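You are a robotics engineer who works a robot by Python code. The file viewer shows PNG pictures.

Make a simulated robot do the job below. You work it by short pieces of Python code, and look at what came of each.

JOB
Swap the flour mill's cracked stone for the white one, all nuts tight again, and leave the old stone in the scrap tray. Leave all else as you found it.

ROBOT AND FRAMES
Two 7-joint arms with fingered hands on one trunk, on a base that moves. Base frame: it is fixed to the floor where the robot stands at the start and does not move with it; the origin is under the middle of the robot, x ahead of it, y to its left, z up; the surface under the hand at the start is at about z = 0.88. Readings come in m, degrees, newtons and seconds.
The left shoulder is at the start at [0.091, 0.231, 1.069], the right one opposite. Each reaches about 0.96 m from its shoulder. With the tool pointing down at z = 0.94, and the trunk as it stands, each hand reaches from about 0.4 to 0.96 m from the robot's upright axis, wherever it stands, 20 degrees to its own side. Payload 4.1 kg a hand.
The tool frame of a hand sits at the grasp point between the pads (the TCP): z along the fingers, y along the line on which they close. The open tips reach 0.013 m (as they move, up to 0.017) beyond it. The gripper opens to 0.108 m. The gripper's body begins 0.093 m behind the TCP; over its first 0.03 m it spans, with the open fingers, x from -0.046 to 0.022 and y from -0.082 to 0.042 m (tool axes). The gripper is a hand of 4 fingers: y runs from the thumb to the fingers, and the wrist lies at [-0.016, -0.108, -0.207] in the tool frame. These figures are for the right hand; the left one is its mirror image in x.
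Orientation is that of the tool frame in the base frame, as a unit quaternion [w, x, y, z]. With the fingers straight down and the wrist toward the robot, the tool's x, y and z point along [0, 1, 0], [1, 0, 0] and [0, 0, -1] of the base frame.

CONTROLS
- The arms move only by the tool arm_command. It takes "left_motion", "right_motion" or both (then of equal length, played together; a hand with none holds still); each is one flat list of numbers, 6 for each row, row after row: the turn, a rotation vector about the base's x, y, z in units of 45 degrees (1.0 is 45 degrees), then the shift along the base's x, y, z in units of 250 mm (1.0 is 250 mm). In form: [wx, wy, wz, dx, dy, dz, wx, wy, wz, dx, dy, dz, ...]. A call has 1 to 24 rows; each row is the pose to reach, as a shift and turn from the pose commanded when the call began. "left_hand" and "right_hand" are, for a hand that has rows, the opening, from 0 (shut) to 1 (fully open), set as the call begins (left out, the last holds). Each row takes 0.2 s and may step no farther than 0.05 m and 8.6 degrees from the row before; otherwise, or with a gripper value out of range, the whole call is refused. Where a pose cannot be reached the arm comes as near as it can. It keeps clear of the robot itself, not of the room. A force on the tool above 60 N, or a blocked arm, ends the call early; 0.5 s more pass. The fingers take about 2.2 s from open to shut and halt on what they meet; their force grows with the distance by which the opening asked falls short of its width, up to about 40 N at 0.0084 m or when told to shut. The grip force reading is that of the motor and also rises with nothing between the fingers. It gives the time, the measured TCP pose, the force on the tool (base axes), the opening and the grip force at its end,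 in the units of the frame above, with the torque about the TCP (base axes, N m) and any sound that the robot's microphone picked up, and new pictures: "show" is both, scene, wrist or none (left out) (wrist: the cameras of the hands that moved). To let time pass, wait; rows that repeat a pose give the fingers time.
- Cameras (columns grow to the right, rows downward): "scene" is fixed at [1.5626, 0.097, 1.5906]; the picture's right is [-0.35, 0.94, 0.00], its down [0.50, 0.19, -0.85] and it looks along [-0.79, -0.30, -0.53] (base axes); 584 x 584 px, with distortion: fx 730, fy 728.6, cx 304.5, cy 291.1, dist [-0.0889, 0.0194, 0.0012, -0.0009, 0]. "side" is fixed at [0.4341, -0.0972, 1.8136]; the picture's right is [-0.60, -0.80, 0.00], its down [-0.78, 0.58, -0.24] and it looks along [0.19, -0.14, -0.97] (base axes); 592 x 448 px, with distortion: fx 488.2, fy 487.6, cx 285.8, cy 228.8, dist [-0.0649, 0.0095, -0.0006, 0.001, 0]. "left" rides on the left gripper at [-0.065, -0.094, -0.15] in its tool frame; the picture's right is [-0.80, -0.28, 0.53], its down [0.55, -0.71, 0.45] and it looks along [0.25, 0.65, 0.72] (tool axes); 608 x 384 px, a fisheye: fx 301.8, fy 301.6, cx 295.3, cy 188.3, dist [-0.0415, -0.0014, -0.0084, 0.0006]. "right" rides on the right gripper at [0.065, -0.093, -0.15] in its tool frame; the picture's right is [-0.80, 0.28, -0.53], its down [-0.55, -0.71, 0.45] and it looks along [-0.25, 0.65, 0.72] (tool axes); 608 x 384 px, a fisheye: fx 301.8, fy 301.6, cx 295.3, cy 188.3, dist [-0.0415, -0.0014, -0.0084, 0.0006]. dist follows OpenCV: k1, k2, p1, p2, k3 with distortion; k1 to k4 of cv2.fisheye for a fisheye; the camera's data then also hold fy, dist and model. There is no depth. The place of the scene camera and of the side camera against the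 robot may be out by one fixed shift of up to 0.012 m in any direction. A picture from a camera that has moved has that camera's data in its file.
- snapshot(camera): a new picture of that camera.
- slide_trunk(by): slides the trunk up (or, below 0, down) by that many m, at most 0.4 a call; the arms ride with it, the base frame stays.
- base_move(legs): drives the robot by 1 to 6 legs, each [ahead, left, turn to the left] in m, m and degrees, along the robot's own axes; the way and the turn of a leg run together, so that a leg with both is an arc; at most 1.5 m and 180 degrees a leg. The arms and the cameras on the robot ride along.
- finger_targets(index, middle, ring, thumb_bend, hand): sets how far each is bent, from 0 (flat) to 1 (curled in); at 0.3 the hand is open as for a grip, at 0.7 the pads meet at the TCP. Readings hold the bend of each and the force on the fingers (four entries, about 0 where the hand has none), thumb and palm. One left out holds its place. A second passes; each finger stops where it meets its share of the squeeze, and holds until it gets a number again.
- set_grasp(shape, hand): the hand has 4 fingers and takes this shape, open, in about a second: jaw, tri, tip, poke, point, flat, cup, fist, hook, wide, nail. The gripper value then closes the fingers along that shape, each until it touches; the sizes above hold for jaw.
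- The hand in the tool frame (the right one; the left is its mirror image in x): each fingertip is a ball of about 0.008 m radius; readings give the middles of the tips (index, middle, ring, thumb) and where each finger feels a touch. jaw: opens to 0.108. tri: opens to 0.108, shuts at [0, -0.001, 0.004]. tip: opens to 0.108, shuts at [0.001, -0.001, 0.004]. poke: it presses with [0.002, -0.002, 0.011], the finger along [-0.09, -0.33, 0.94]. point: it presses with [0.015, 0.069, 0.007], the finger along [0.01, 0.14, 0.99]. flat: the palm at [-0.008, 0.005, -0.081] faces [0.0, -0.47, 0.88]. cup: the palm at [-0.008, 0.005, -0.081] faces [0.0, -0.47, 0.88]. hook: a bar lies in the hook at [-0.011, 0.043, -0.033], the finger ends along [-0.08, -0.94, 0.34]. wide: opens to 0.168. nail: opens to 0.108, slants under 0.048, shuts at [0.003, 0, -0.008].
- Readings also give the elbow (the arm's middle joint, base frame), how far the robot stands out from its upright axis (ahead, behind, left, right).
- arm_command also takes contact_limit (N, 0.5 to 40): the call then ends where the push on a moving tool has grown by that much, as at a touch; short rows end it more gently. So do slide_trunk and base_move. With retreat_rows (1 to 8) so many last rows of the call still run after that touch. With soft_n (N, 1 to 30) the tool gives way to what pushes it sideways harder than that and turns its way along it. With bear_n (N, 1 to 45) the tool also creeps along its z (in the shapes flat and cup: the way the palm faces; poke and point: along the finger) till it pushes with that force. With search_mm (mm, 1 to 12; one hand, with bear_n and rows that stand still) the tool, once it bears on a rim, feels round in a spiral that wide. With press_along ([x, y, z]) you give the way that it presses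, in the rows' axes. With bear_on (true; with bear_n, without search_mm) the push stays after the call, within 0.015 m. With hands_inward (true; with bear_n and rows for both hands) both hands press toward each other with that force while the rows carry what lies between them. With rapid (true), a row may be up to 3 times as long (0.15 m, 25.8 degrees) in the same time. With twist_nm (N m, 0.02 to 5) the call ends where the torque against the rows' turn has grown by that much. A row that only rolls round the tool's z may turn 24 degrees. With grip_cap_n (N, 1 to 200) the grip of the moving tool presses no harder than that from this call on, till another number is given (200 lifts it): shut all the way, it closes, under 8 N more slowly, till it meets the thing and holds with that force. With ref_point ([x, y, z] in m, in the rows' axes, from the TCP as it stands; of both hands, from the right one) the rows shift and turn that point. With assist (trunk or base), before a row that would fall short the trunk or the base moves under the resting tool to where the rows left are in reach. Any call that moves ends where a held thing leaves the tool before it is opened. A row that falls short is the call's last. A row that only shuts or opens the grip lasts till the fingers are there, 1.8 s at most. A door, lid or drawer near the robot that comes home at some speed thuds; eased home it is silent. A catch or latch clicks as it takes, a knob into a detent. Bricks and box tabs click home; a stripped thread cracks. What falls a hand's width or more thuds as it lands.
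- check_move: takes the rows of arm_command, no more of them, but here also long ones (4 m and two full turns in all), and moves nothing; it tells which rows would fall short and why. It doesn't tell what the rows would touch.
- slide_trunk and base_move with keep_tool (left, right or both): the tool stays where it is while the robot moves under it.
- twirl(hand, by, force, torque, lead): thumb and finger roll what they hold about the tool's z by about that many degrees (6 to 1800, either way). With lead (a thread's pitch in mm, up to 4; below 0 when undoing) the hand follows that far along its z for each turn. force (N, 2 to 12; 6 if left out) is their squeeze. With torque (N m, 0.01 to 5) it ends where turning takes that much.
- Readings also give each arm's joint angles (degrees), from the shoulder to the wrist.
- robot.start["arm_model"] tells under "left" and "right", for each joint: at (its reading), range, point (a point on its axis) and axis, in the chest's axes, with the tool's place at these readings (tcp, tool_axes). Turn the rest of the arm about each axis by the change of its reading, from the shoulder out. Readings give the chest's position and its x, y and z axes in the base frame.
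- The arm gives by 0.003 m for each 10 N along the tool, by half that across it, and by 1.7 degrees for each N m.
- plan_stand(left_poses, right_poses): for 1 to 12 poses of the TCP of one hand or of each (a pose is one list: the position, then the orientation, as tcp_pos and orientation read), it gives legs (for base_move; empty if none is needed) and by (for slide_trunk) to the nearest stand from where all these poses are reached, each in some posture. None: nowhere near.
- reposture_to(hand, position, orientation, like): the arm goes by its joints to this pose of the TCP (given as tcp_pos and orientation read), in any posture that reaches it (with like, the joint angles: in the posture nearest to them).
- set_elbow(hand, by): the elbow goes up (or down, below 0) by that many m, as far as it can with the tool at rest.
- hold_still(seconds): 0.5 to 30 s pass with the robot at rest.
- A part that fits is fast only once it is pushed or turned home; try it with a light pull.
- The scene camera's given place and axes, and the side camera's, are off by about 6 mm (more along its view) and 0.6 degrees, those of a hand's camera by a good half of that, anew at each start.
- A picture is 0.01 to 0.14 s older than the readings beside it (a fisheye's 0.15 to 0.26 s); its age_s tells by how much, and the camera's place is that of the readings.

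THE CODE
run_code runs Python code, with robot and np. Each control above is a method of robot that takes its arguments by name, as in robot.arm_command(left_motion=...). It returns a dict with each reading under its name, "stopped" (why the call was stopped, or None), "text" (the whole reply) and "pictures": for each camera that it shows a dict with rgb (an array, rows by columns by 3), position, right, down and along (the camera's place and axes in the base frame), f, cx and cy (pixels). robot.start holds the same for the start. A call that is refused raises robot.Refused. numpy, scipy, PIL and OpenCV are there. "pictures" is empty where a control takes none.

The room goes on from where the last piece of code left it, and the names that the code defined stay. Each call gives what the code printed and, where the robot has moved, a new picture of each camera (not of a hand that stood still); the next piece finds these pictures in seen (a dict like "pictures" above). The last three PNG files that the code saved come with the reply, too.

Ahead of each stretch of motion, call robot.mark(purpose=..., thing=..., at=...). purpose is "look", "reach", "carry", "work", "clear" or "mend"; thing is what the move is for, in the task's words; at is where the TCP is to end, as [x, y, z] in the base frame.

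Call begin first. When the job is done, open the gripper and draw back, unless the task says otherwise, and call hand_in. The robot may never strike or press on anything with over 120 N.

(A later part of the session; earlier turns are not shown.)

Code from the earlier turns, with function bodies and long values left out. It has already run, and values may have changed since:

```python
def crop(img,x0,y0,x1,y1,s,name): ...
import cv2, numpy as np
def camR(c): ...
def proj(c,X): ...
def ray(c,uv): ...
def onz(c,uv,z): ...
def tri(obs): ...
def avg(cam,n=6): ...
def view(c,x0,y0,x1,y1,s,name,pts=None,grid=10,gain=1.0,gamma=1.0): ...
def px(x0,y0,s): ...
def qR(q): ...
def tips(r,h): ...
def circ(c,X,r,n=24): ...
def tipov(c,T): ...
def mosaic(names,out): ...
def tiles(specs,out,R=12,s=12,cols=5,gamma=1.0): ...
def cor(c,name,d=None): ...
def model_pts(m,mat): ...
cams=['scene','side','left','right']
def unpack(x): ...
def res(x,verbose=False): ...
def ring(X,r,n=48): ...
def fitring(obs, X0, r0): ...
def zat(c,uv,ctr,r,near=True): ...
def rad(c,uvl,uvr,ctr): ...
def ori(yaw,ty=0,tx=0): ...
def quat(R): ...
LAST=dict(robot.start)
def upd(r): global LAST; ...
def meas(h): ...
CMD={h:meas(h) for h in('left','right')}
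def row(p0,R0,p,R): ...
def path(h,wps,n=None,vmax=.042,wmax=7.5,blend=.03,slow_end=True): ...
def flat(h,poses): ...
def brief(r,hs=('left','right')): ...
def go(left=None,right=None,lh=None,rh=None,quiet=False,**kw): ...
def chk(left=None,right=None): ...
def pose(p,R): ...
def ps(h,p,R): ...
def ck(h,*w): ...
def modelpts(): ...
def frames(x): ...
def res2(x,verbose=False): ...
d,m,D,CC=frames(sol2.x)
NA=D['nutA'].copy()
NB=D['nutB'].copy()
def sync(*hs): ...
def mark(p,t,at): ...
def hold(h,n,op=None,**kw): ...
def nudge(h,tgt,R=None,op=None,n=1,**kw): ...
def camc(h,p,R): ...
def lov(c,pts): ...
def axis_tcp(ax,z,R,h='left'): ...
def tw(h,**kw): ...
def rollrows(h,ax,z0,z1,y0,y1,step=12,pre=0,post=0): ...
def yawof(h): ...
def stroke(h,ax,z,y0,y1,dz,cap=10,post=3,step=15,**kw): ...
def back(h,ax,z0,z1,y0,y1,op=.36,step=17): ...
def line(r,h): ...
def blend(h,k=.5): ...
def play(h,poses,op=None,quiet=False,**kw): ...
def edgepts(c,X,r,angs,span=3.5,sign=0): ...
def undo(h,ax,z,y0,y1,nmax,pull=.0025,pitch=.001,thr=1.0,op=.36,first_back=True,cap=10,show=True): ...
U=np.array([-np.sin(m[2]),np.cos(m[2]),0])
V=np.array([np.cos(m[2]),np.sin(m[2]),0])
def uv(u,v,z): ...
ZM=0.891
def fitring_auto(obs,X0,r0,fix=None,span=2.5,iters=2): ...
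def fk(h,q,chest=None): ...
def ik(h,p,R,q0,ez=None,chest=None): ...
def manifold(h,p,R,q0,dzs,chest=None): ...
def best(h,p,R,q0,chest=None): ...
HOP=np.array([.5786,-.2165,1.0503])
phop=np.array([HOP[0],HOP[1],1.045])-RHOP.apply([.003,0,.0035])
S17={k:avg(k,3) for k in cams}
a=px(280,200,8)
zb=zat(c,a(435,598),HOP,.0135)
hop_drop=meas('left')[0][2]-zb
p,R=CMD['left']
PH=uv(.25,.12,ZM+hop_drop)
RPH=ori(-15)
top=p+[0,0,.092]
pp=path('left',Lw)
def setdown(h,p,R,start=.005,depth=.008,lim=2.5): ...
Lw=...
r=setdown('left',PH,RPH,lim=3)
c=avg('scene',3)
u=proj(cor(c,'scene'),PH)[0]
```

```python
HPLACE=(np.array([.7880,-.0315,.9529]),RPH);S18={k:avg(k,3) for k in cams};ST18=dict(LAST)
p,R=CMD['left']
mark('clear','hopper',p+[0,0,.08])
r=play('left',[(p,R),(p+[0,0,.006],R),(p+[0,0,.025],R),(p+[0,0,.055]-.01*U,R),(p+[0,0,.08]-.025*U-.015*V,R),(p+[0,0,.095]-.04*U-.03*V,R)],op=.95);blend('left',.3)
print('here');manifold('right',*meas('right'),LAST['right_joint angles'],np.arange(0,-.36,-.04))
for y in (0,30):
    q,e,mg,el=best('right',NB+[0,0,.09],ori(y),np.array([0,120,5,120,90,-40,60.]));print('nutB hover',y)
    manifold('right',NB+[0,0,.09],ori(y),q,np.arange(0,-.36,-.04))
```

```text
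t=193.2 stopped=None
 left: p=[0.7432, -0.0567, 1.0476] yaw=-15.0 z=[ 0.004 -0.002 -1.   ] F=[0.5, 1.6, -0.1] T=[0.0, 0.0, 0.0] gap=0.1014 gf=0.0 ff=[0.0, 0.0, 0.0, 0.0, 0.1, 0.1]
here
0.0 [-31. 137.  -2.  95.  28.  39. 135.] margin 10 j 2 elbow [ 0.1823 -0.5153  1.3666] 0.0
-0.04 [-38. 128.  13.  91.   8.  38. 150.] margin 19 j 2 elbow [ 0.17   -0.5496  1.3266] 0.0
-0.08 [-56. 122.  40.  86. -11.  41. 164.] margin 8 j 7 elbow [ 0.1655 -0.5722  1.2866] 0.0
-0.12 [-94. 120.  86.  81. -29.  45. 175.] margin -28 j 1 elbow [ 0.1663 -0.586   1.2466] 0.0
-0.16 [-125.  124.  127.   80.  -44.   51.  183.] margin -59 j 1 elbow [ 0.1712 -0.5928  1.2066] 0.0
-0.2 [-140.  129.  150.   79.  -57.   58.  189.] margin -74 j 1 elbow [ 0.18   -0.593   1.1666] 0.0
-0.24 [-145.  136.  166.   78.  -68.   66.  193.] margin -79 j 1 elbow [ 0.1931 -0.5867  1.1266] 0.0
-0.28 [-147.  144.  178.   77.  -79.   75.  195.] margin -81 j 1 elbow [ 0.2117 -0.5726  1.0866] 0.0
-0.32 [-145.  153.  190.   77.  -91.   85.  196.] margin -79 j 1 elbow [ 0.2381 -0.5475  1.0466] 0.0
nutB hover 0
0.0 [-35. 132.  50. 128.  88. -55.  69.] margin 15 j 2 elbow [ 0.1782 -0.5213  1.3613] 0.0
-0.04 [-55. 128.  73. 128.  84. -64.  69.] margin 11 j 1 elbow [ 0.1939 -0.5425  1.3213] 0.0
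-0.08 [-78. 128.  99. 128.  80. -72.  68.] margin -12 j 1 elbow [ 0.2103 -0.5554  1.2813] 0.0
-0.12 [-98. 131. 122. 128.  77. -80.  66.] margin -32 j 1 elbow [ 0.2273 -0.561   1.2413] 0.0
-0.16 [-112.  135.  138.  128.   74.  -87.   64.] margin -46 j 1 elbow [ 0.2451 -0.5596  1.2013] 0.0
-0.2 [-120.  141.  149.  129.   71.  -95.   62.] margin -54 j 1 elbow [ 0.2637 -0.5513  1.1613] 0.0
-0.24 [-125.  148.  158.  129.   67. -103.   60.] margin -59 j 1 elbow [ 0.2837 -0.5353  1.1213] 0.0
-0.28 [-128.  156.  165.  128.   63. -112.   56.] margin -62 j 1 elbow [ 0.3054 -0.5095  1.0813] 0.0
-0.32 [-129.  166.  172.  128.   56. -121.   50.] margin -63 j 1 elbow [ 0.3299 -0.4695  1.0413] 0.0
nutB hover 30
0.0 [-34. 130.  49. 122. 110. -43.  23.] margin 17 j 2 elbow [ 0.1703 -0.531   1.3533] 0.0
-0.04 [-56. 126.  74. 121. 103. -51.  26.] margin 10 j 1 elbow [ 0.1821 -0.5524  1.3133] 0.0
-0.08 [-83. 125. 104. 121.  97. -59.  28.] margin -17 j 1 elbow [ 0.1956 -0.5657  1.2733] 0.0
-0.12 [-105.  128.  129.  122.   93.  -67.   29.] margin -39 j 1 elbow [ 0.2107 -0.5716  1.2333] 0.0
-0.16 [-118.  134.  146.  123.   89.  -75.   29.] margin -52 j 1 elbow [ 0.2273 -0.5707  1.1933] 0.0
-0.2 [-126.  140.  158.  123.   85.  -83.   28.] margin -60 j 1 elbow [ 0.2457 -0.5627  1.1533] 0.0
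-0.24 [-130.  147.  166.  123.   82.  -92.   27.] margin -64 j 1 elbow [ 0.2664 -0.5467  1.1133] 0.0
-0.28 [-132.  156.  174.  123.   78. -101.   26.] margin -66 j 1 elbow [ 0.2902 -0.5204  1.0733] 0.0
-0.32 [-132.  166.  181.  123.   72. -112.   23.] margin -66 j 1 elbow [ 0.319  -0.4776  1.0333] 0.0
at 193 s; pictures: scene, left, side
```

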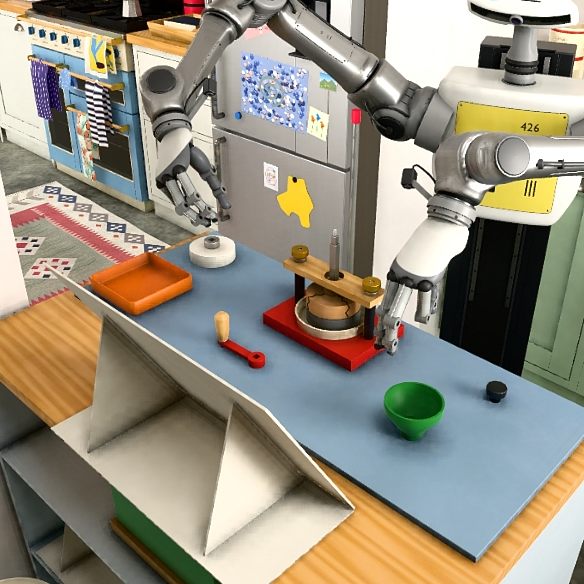

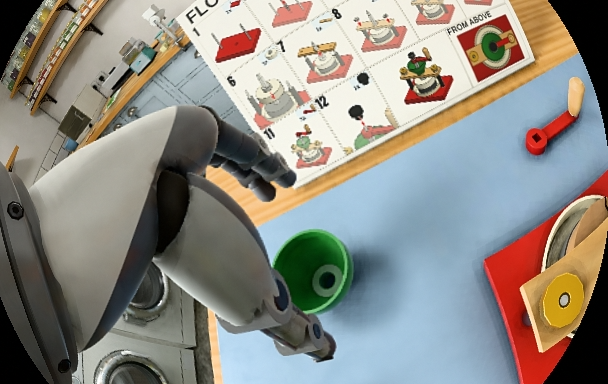

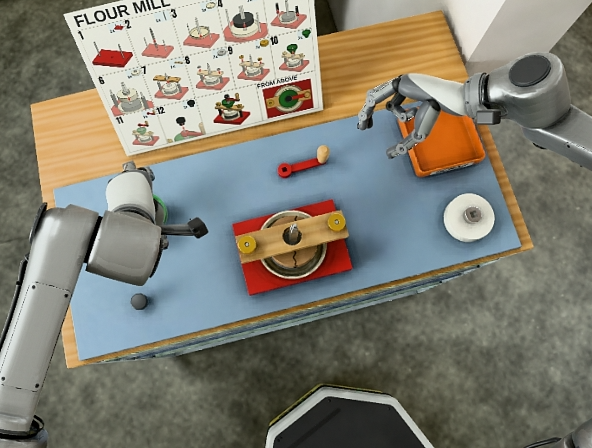

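```python
r=upd(robot.set_grasp(shape='tip',hand='left'))
zn=1.0175;AXA=NA[:2].copy()
for y in (-70,-62,-55,60,70,80): print(y,ck('left',(axis_tcp(AXA,zn+.03,ori(0)),ori(0)),(axis_tcp(AXA,zn,ori(y)),ori(y))))
R=ori(-55);pa=axis_tcp(AXA,zn,R)
mark('reach','left thumb nut',pa)
r=go(left=[(pa+[0,0,.05]+.02*U,ori(-50)),(pa+[0,0,.025],R,.02)],lh=.42);blend('left',.3)
S19={k:avg(k,3) for k in cams};ST19=dict(LAST)
c=cor(S19['left'],'left');view(c,250,190,390,330,7,'a.png',proj(c,np.vstack([ring(NA,.015,24),NA,NB])),gamma=.8)
```

```text
-70 left hand would fall short: row 2 (row 2: joint 7 at its end (1 is at the shoulder); short by 0.004 m and 10.0 degrees; another posture of the arm reaches the last pose; with assist the robot looks for a place from which the rows are in reach)
-62 every row is in reach
-55 every row is in reach
60 every row is in reach
70 every row is in reach
80 every row is in reach
t=196.2 stopped=None
 left: p=[0.6086, -0.1452, 1.045] yaw=-54.8 z=[ 0.002  0.001 -1.   ] F=[0.1, 1.6, 0.4] T=[0.02, 0.0, 0.02] gap=0.0454 gf=0.1 ff=[0.0, 0.1, 0.0, 0.0, 0.1, 0.0]
at 196 s; pictures: scene, left, side, a.png
```

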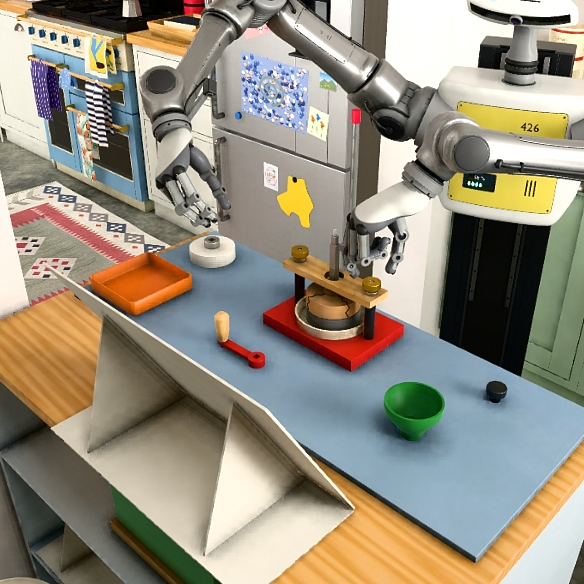

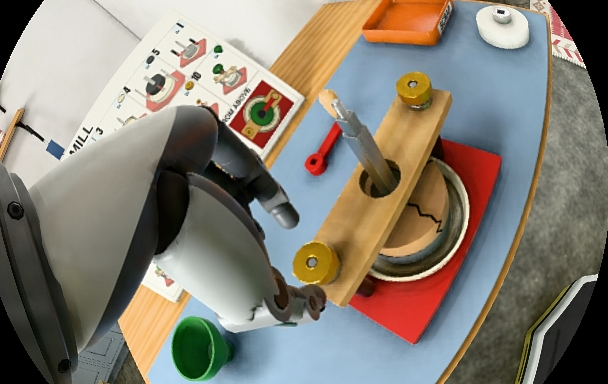

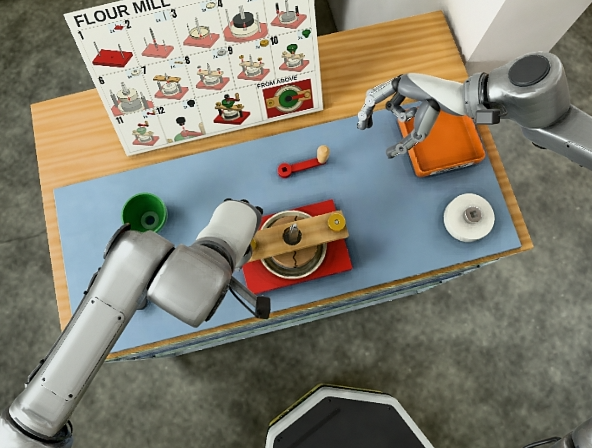

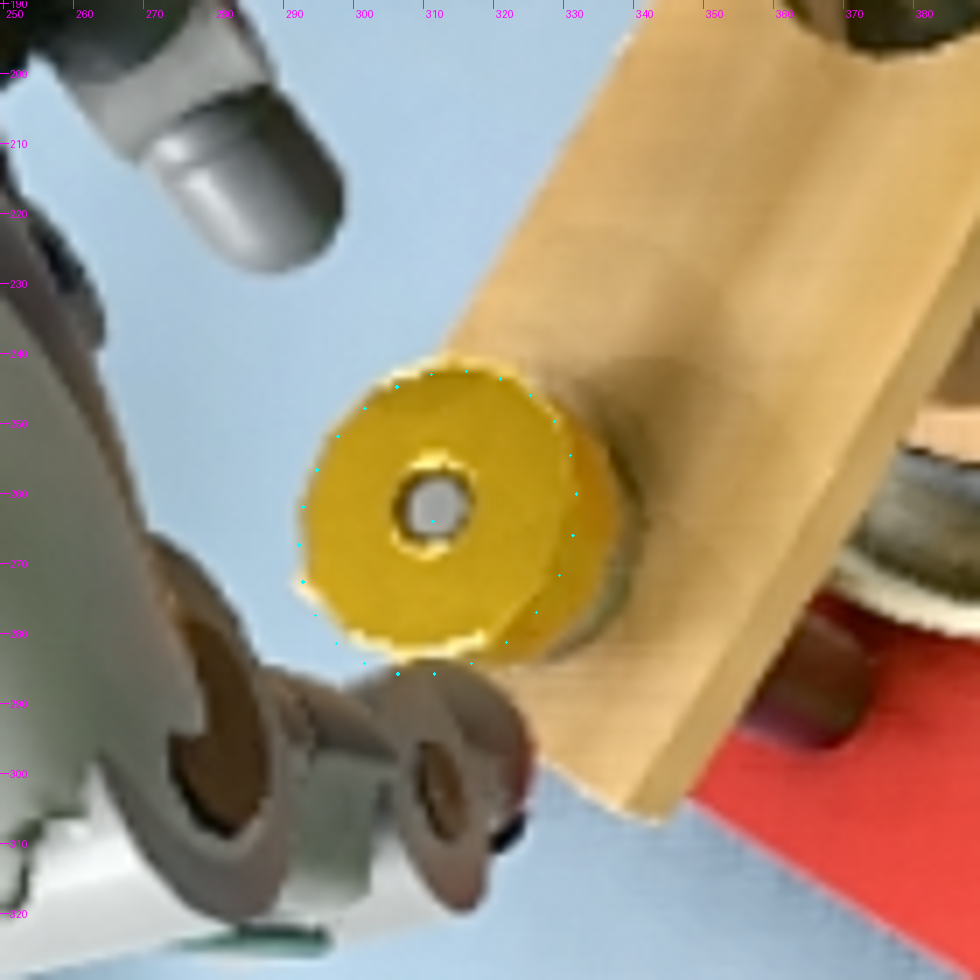

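```python
R=ori(-58);pa=axis_tcp(AXA+[.0003,-.0005],zn,R)
r=go(left=[(pa,R,.012)]);blend('left',.25)
mark('work','left thumb nut',pa)
r=hold('left',2,0.0,grip_cap_n=20);print(r['left_fingertips'],r.get('left_touch'),r.get('left_mean force'))
for y in (-55,-52,-49,-46,-42):
    R=ori(y);r=play('left',[(axis_tcp(AXA+[.0003,-.0005],zn,R),R)],quiet=True,twist_nm=.6);print(y,round(yawof('left'),1),r['left_torque'],r['left_contact_force'],r['stopped'])
    if y<-50:continue
    if abs(r['left_torque'][2])<.03:break
c=avg('left',3);view(c,250,190,390,330,7,'a.png',gamma=.8)
```

```text
t=197.4 stopped=None
 left: p=[0.6109, -0.1464, 1.0194] yaw=-58.0 z=[-0.003  0.003 -1.   ] F=[-0.6, 0.1, -0.1] T=[-0.03, 0.02, -0.03] gap=0.0467 gf=0.1 ff=[0.0, 0.0, 0.1, 0.1, 0.0, 0.1]
t=199.5 stopped=None
 left: p=[0.611, -0.1461, 1.0195] yaw=-57.8 z=[-0.003  0.003 -1.   ] F=[1.3, 0.8, 0.2] T=[0.01, 0.02, 0.02] gap=0.025 gf=20.0 ff=[13.5, 0.0, 0.0, 0.0, 13.4, 0.0]
[[0.0002, 0.0176, 0.0048], [0.0088, -0.004, -0.0581], [0.0265, -0.0081, -0.0659], [0.0013, -0.022, 0.0036]] [[-0.0009, 0.013, 0.0039], None, None, [0.0022, -0.0159, 0.0031]] [0.37, 0.13, 0.06]
-55 -54.8 [0.06, 0.04, -0.03] [2.4, 1.2, 0.8] None
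-52 -52.1 [0.01, -0.01, -0.04] [1.0, 1.8, 0.3] None
-49 -48.9 [0.01, 0.02, -0.09] [2.0, -0.9, -0.7] None
-46 -46.2 [0.0, 0.01, -0.05] [2.1, 0.2, 0.3] None
-42 -42.2 [-0.01, 0.0, -0.02] [2.3, 1.2, -0.7] None
at 203 s; pictures: scene, left, side, a.png
```

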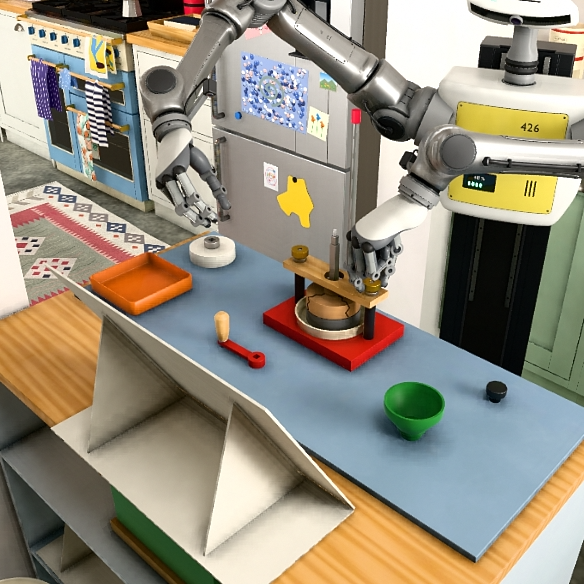

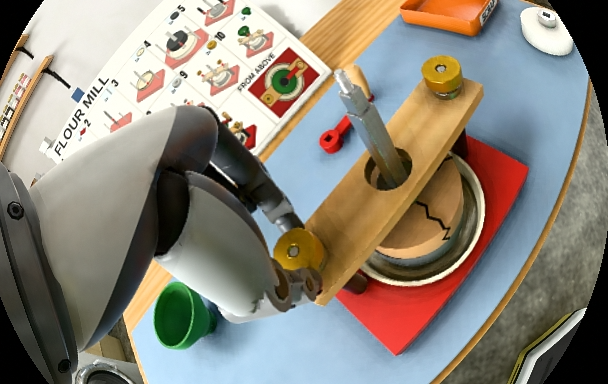

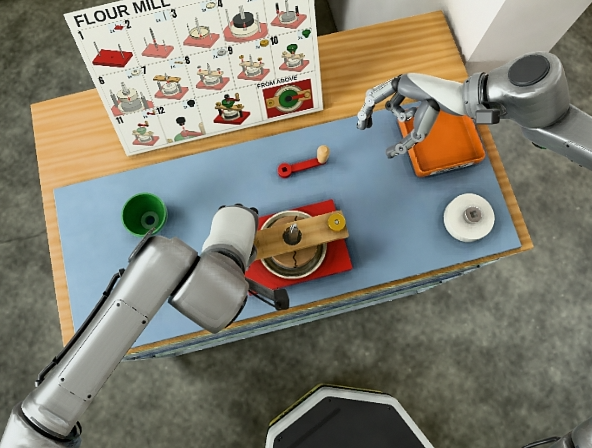

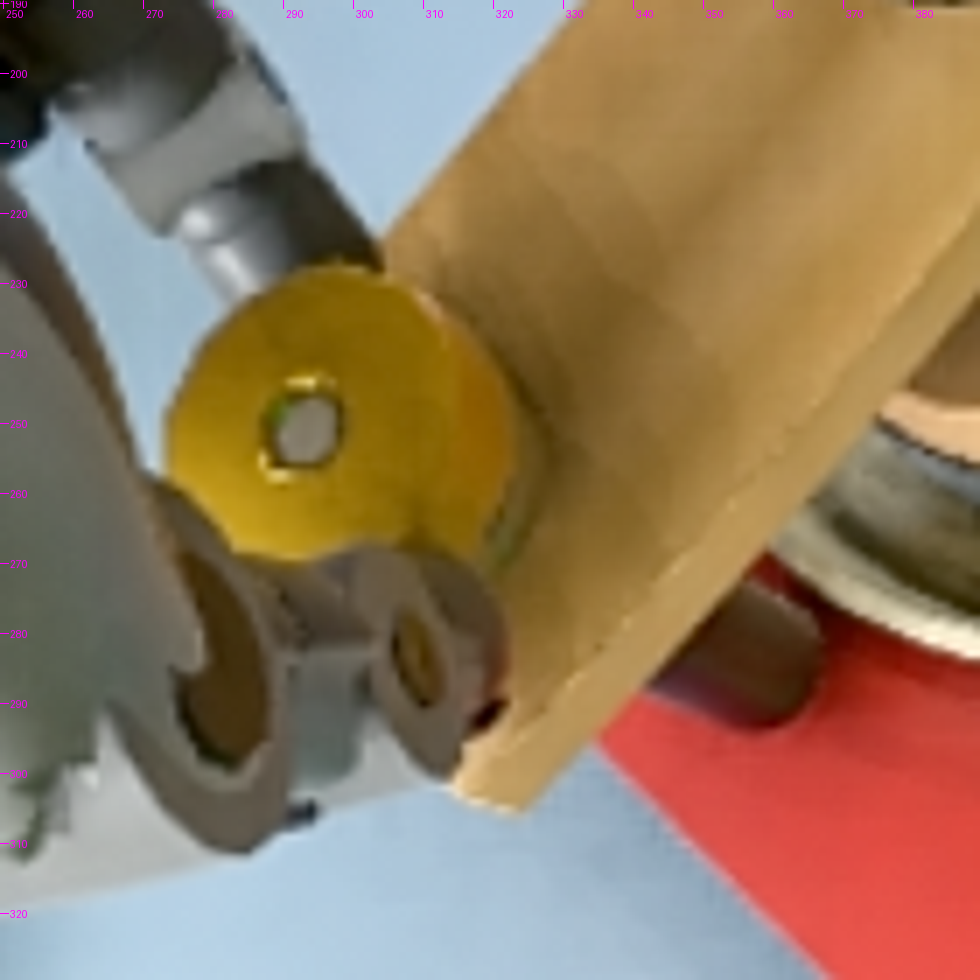

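```python
def undo2(h,ax,z,y0,y1,nmax,tot=0,test_from=500,pull=.003,pitch=.001,thr=1.2,op=.38,cap=10,step=16):
    dz=pitch*abs(y1-y0)/360
    for i in range(nmax):
        r=play(h,rollrows(h,ax,z,z,y1,y0,step=18,pre=1),op=op,quiet=True);blend(h,.2)
        if r['stopped'] or 'out of reach' in r['text']:print('back',r['text'][-900:]);break
        tot+=abs(y1-y0);test=tot>=test_from
        rows=rollrows(h,ax,z,z+dz,y0,y1,step=step,pre=1,post=1 if test else 0);p,R=rows[-1]
        if test:rows+=[(p+[0,0,pull],R)]*4
        r=play(h,rows,op=0.0,grip_cap_n=cap,quiet=True);z+=dz
        print(tot,end=' ');line(r,h);print('      F',r[h+'_contact_force'],'tips',r[h+'_fingertips'][0],r[h+'_fingertips'][3])
        if r['stopped'] or 'out of reach' in r['text']:print(r['text'][-900:]);break
        if test and r[h+'_mean force'][2]>-thr:break
    return z,tot,r
AXA=NA[:2].copy()
r=play('left',rollrows('left',AXA,zn,zn+.0003,-42,70,step=14),grip_cap_n=10);print(r['left_fingertips'],r['left_joint angles'])
zA,TA,r=undo2('left',AXA,zn+.0003,-58,70,2,tot=128)
S20={k:avg(k,3) for k in cams}
view(S20['right'],40,200,260,384,5,'a.png',proj(cor(S20['right'],'right'),modelpts()),gamma=.8)
view(S20['side'],220,185,370,305,6,'b.png',proj(cor(S20['side'],'side'),np.array([D[k] for k in('bFB','bNB','bNA','bFA','nutB')])))
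```

```text
t=204.8 stopped=None
 left: p=[0.611, -0.1442, 1.0201] yaw=70.1 z=[ 0.004  0.001 -1.   ] F=[2.3, 3.7, -0.7] T=[0.0, -0.04, -0.05] gap=0.0248 gf=10.0 ff=[9.8, 0.0, 0.0, 0.0, 5.7, 0.0]
[[0.0003, 0.0194, 0.0038], [0.0091, -0.0021, -0.0636], [0.0268, -0.0043, -0.071], [0.0008, -0.0198, 0.0028]] [117.1, 2.4, -96.7, 43.3, -82.9, 107.8, -53.9]
256 212.1 None [0.6115, -0.145, 1.0212] 70.1 gap 0.0228 ff 10.2 mean None T [0.07, -0.01, -0.03] []
      F [1.6, 1.9, 0.2] tips [-0.0017, 0.019, 0.0041] [0.0017, -0.0201, 0.0034]
384 218.2 None [0.6117, -0.1437, 1.0202] 70.1 gap 0.0219 ff 7.8 mean None T [-0.01, 0.04, -0.03] []
      F [-2.3, 0.7, 0.2] tips [0.0004, 0.0192, 0.0042] [0.001, -0.0209, 0.0028]
at 218 s; pictures: scene, left, side, a.png, b.png
```

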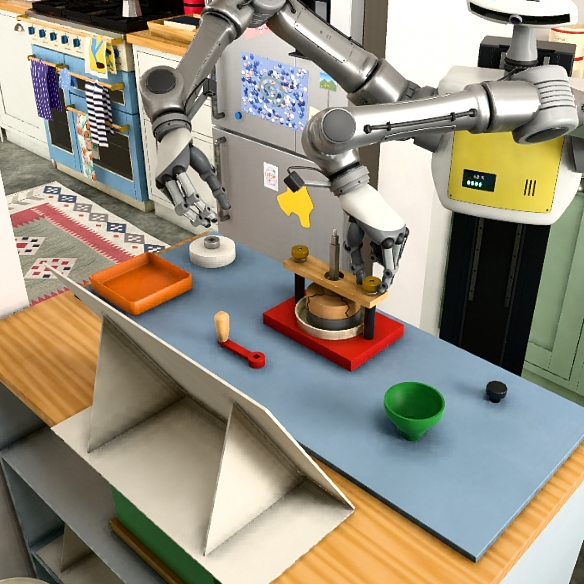

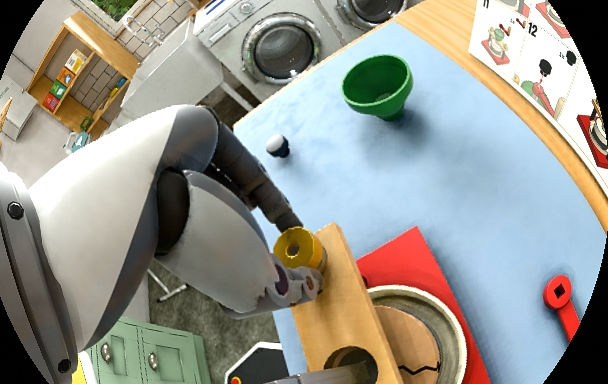

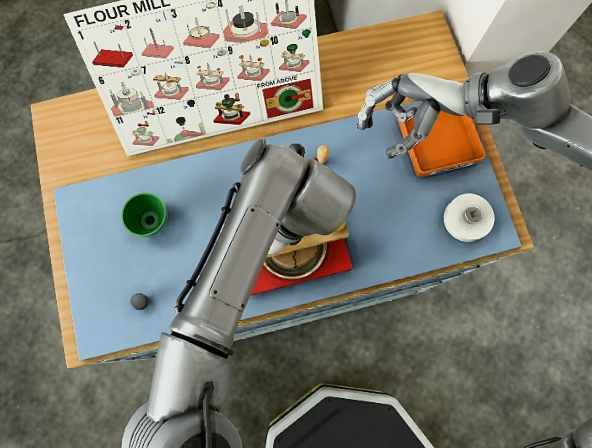

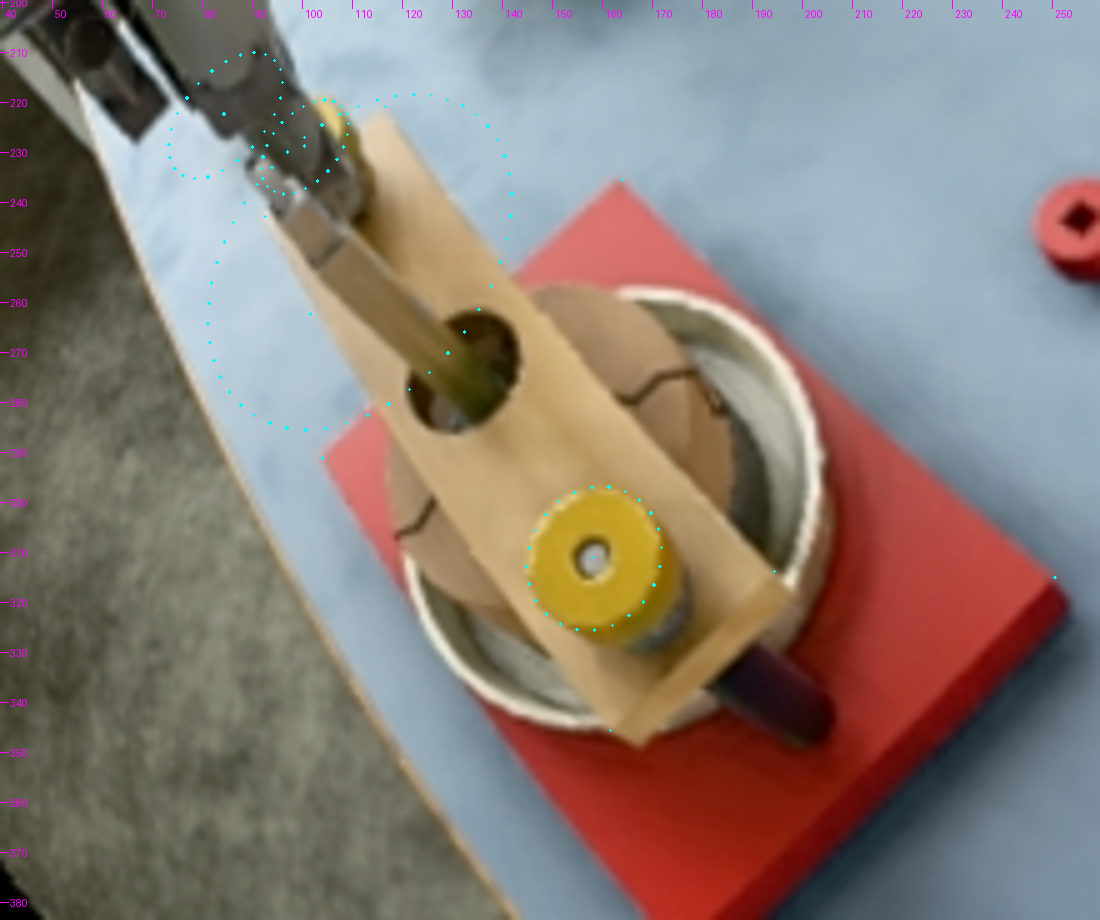

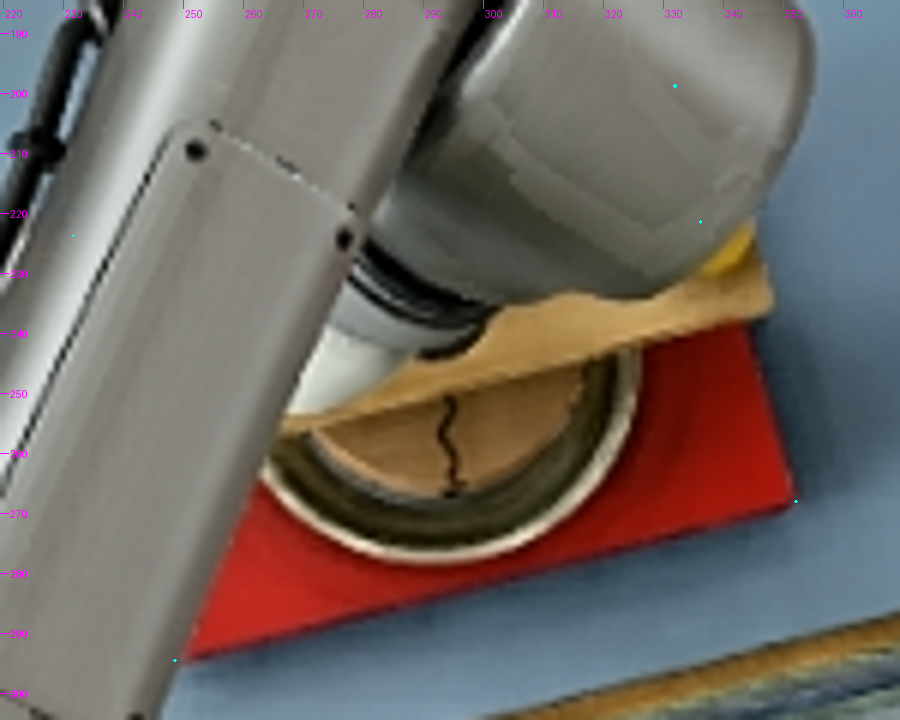

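```python
zA,TA,r=undo2('left',AXA,zA,-58,70,9,tot=TA)
S21={k:avg(k,3) for k in cams};ST21=dict(LAST)
view(S21['scene'],345,245,410,315,12,'a.png',gamma=.7)
view(S21['left'],250,190,390,330,6,'b.png',gamma=.8)
```

```text
512 226.1 None [0.6116, -0.1453, 1.0215] 69.9 gap 0.0231 ff 9.1 mean [-0.22, 1.26, -5.09] T [0.02, -0.01, -0.01] []
      F [-0.2, 0.1, -5.3] tips [0.0003, 0.0194, 0.0034] [0.0003, -0.0212, 0.0024]
640 232.6 None [0.6121, -0.1441, 1.0231] 70.2 gap 0.0224 ff 10.4 mean [3.73, 0.55, -5.93] T [0.01, -0.05, -0.02] []
      F [3.7, 1.0, -6.5] tips [-0.0008, 0.0182, 0.005] [0.0004, -0.0221, 0.0031]
768 239.3 None [0.6119, -0.1439, 1.024] 70.1 gap 0.0224 ff 10.5 mean [-0.13, 3.47, -4.25] T [0.0, 0.0, -0.03] []
      F [0.5, 3.4, -4.7] tips [-0.0011, 0.0189, 0.0053] [0.0013, -0.0196, 0.0029]
896 246.1 None [0.6123, -0.1453, 1.0249] 70.1 gap 0.0232 ff 8.7 mean [-0.68, 2.61, -5.51] T [0.03, -0.02, -0.01] []
      F [-1.3, 2.6, -4.7] tips [-0.0006, 0.0191, 0.0042] [0.0008, -0.0202, 0.0029]
1024 252.9 None [0.6112, -0.1436, 1.0248] 69.9 gap 0.0224 ff 9.6 mean [-0.41, 2.67, -5.11] T [-0.01, -0.06, -0.03] []
      F [-0.9, 2.7, -5.1] tips [0.0001, 0.0179, 0.0046] [0.0007, -0.0208, 0.0024]
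1152 259.5 None [0.6109, -0.1434, 1.0264] 70.1 gap 0.0279 ff 3.6 mean [0.24, -0.31, 0.01] T [0.01, 0.0, 0.02] []
      F [-0.1, -0.2, -0.2] tips [-0.0006, 0.0203, 0.004] [0.0004, -0.0207, 0.0023]
at 260 s; pictures: scene, left, side, a.png, b.png
```

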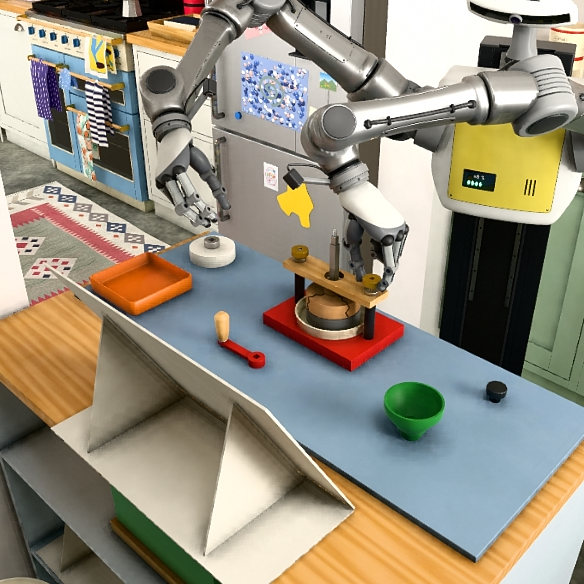

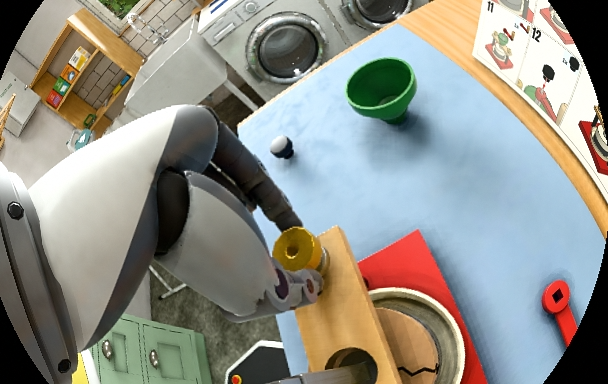

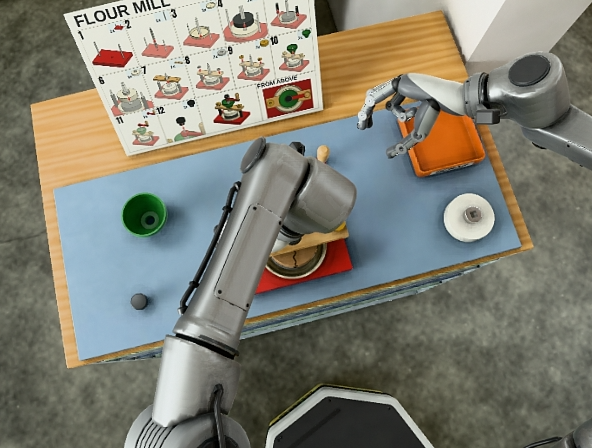

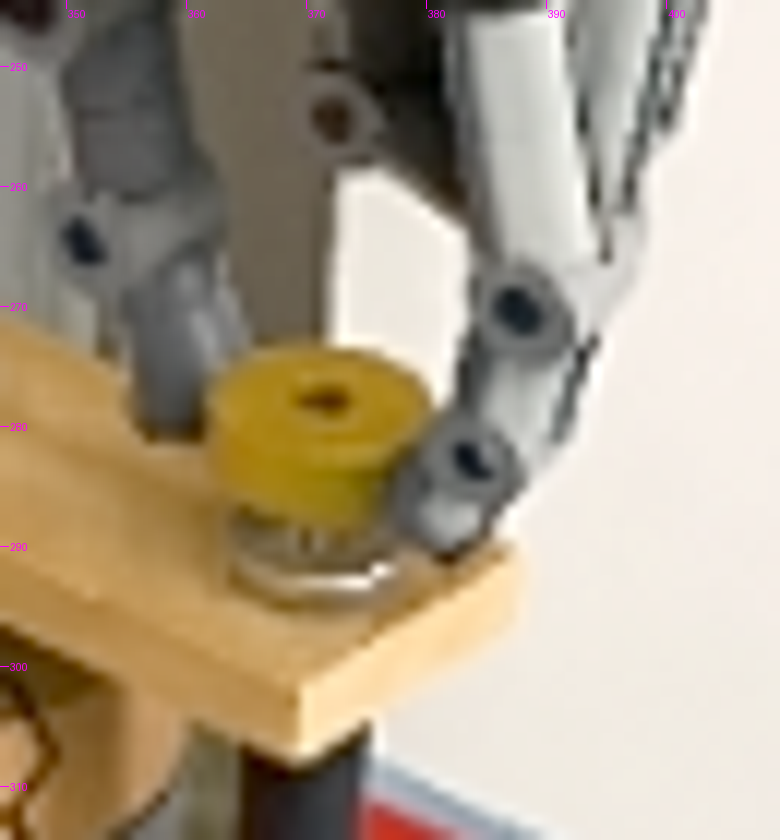

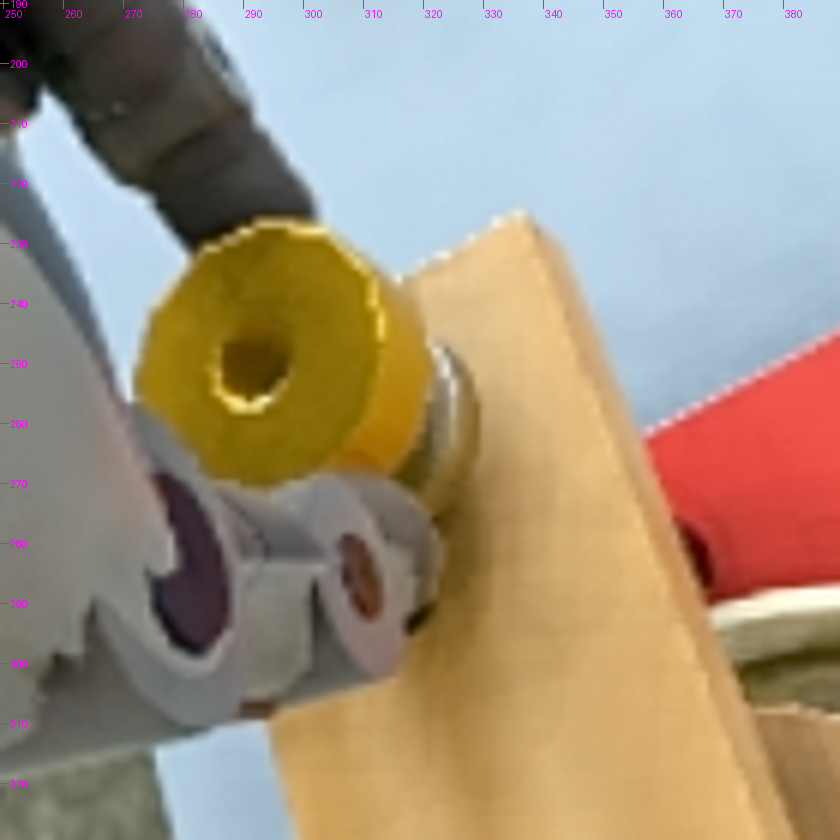

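```python
NA_OFF=(CMD['left'],meas('left'));p,R=CMD['left']
mark('carry','left thumb nut',p+[0,0,.025])
r=play('left',[(p,R)]+[(p+[0,0,dz],R) for dz in (.003,.007,.012,.018,.025)],op=0.0,grip_cap_n=10,contact_limit=4)
print(r['left_fingertips'])
S22={k:avg(k,3) for k in cams};ST22=dict(LAST)
view(S22['scene'],345,245,410,315,14,'a.png',gamma=.7,grid=5)
view(S22['left'],250,190,390,330,6,'b.png',gamma=.8)
```

```text
t=261.2 stopped=None
 left: p=[0.6098, -0.1437, 1.0518] yaw=70.0 z=[ 0.002 -0.002 -1.   ] F=[0.2, 0.1, -0.8] T=[0.02, 0.03, 0.01] gap=0.0257 gf=10.1 ff=[8.8, 0.0, 0.0, 0.0, 8.9, 0.0]
[[-0.0011, 0.0183, 0.0034], [0.0099, -0.0019, -0.063], [0.0273, -0.0038, -0.0707], [0.0011, -0.0201, 0.0029]]
at 261 s; pictures: scene, left, side, a.png, b.png
```

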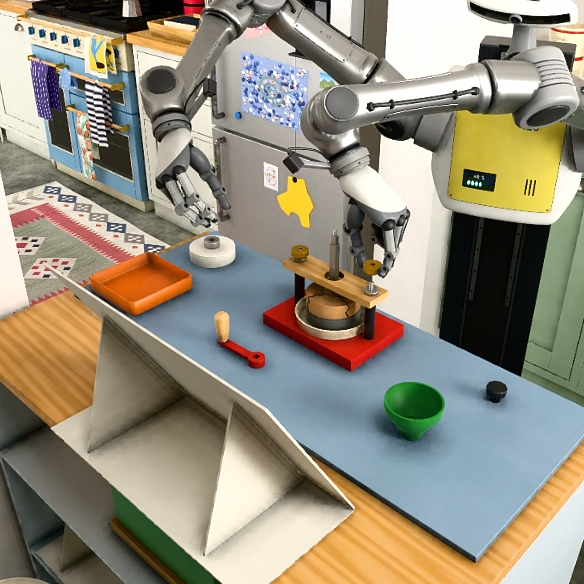

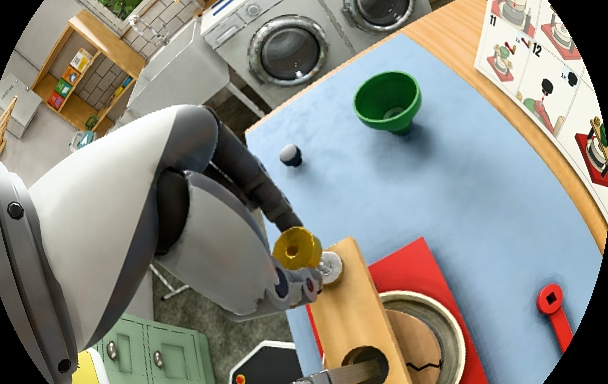

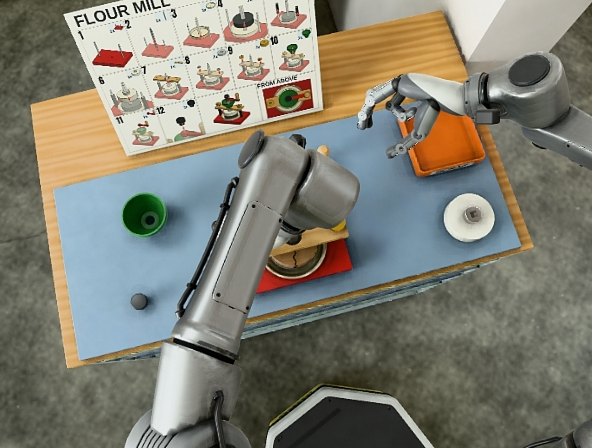

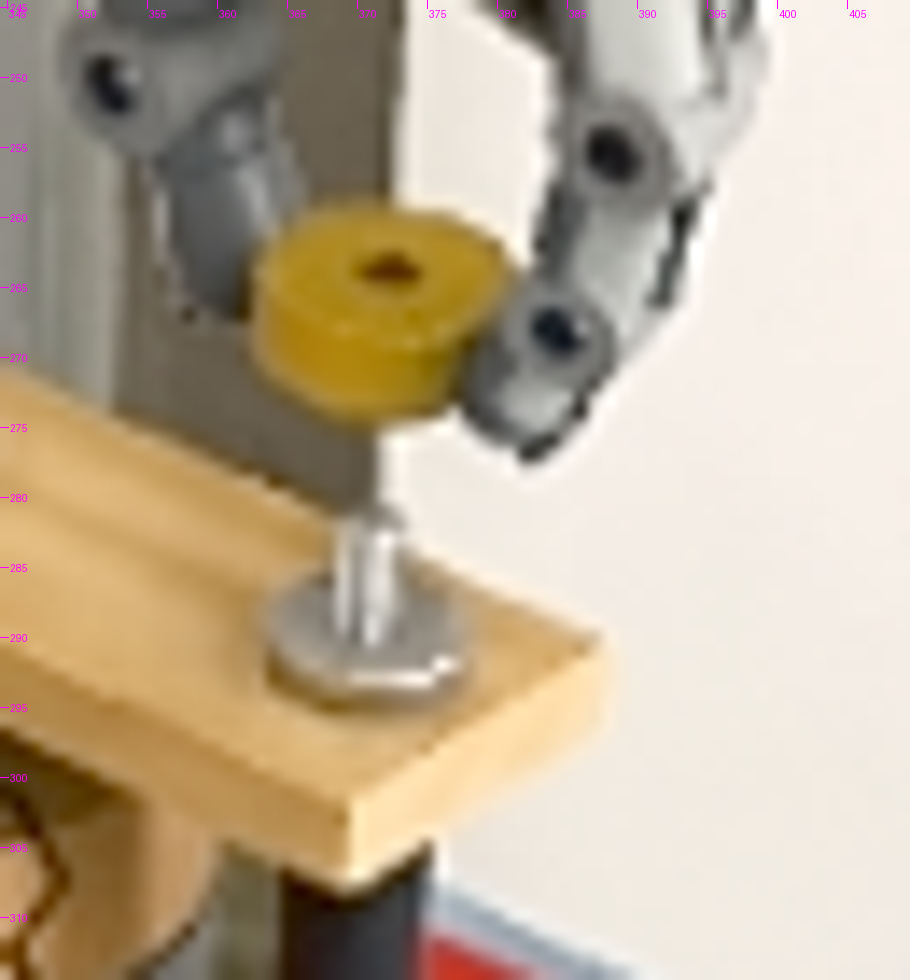

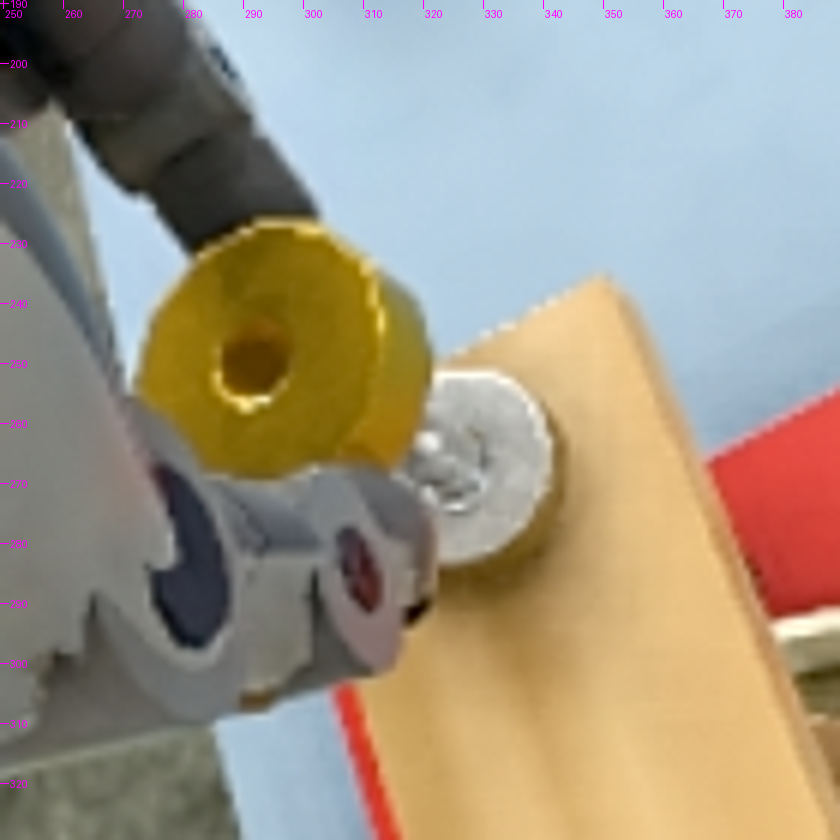

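```python
PA=uv(.175,-.04,ZM+.0135);RPA=ori(20)
mark('carry','left thumb nut',PA)
p,R=CMD['left']
r=go(left=[(p+.05*U-.01*V,ori(52)),(uv(.172,-.038,1.0),ori(30)),(PA+[0,0,.04],RPA),(PA+[0,0,.007],RPA,.02)]);blend('left',.3)
r=setdown('left',PA,RPA,lim=3);print(PA,r.get('left_touch'))
c=avg('left',3);view(c,250,190,390,330,6,'a.png',gamma=.8)
c=avg('scene',3);u=proj(cor(c,'scene'),PA)[0];view(c,u[0]-35,u[1]-35,u[0]+35,u[1]+25,12,'b.png',gamma=.7)
```

```text
t=263.7 stopped=None
 left: p=[0.6123, -0.0376, 0.9124] yaw=20.4 z=[-0.002 -0.003 -1.   ] F=[0.0, -1.0, -1.0] T=[0.0, -0.03, 0.0] gap=0.0245 gf=3.9 ff=[3.8, 0.1, 0.0, 0.1, 3.8, 0.0]
t=265.3 stopped=stopped in row 6 (left hand): the force on the tool changed by as much as was asked; the commanded pose now lies on the row's line, as far along as the tool got
 left: p=[0.6117, -0.041, 0.9064] yaw=20.4 z=[-0.001 -0.002 -1.   ] F=[-0.2, -0.3, -0.1] T=[-0.01, -0.01, 0.0] gap=0.0241 gf=6.9 ff=[6.6, 0.0, 0.1, 0.0, 6.3, 0.0]
[ 0.611  -0.0388  0.9045] [[0.0006, 0.0135, 0.0035], None, None, [0.0004, -0.0136, 0.0032]]
at 265 s; pictures: scene, left, side, a.png, b.png
```

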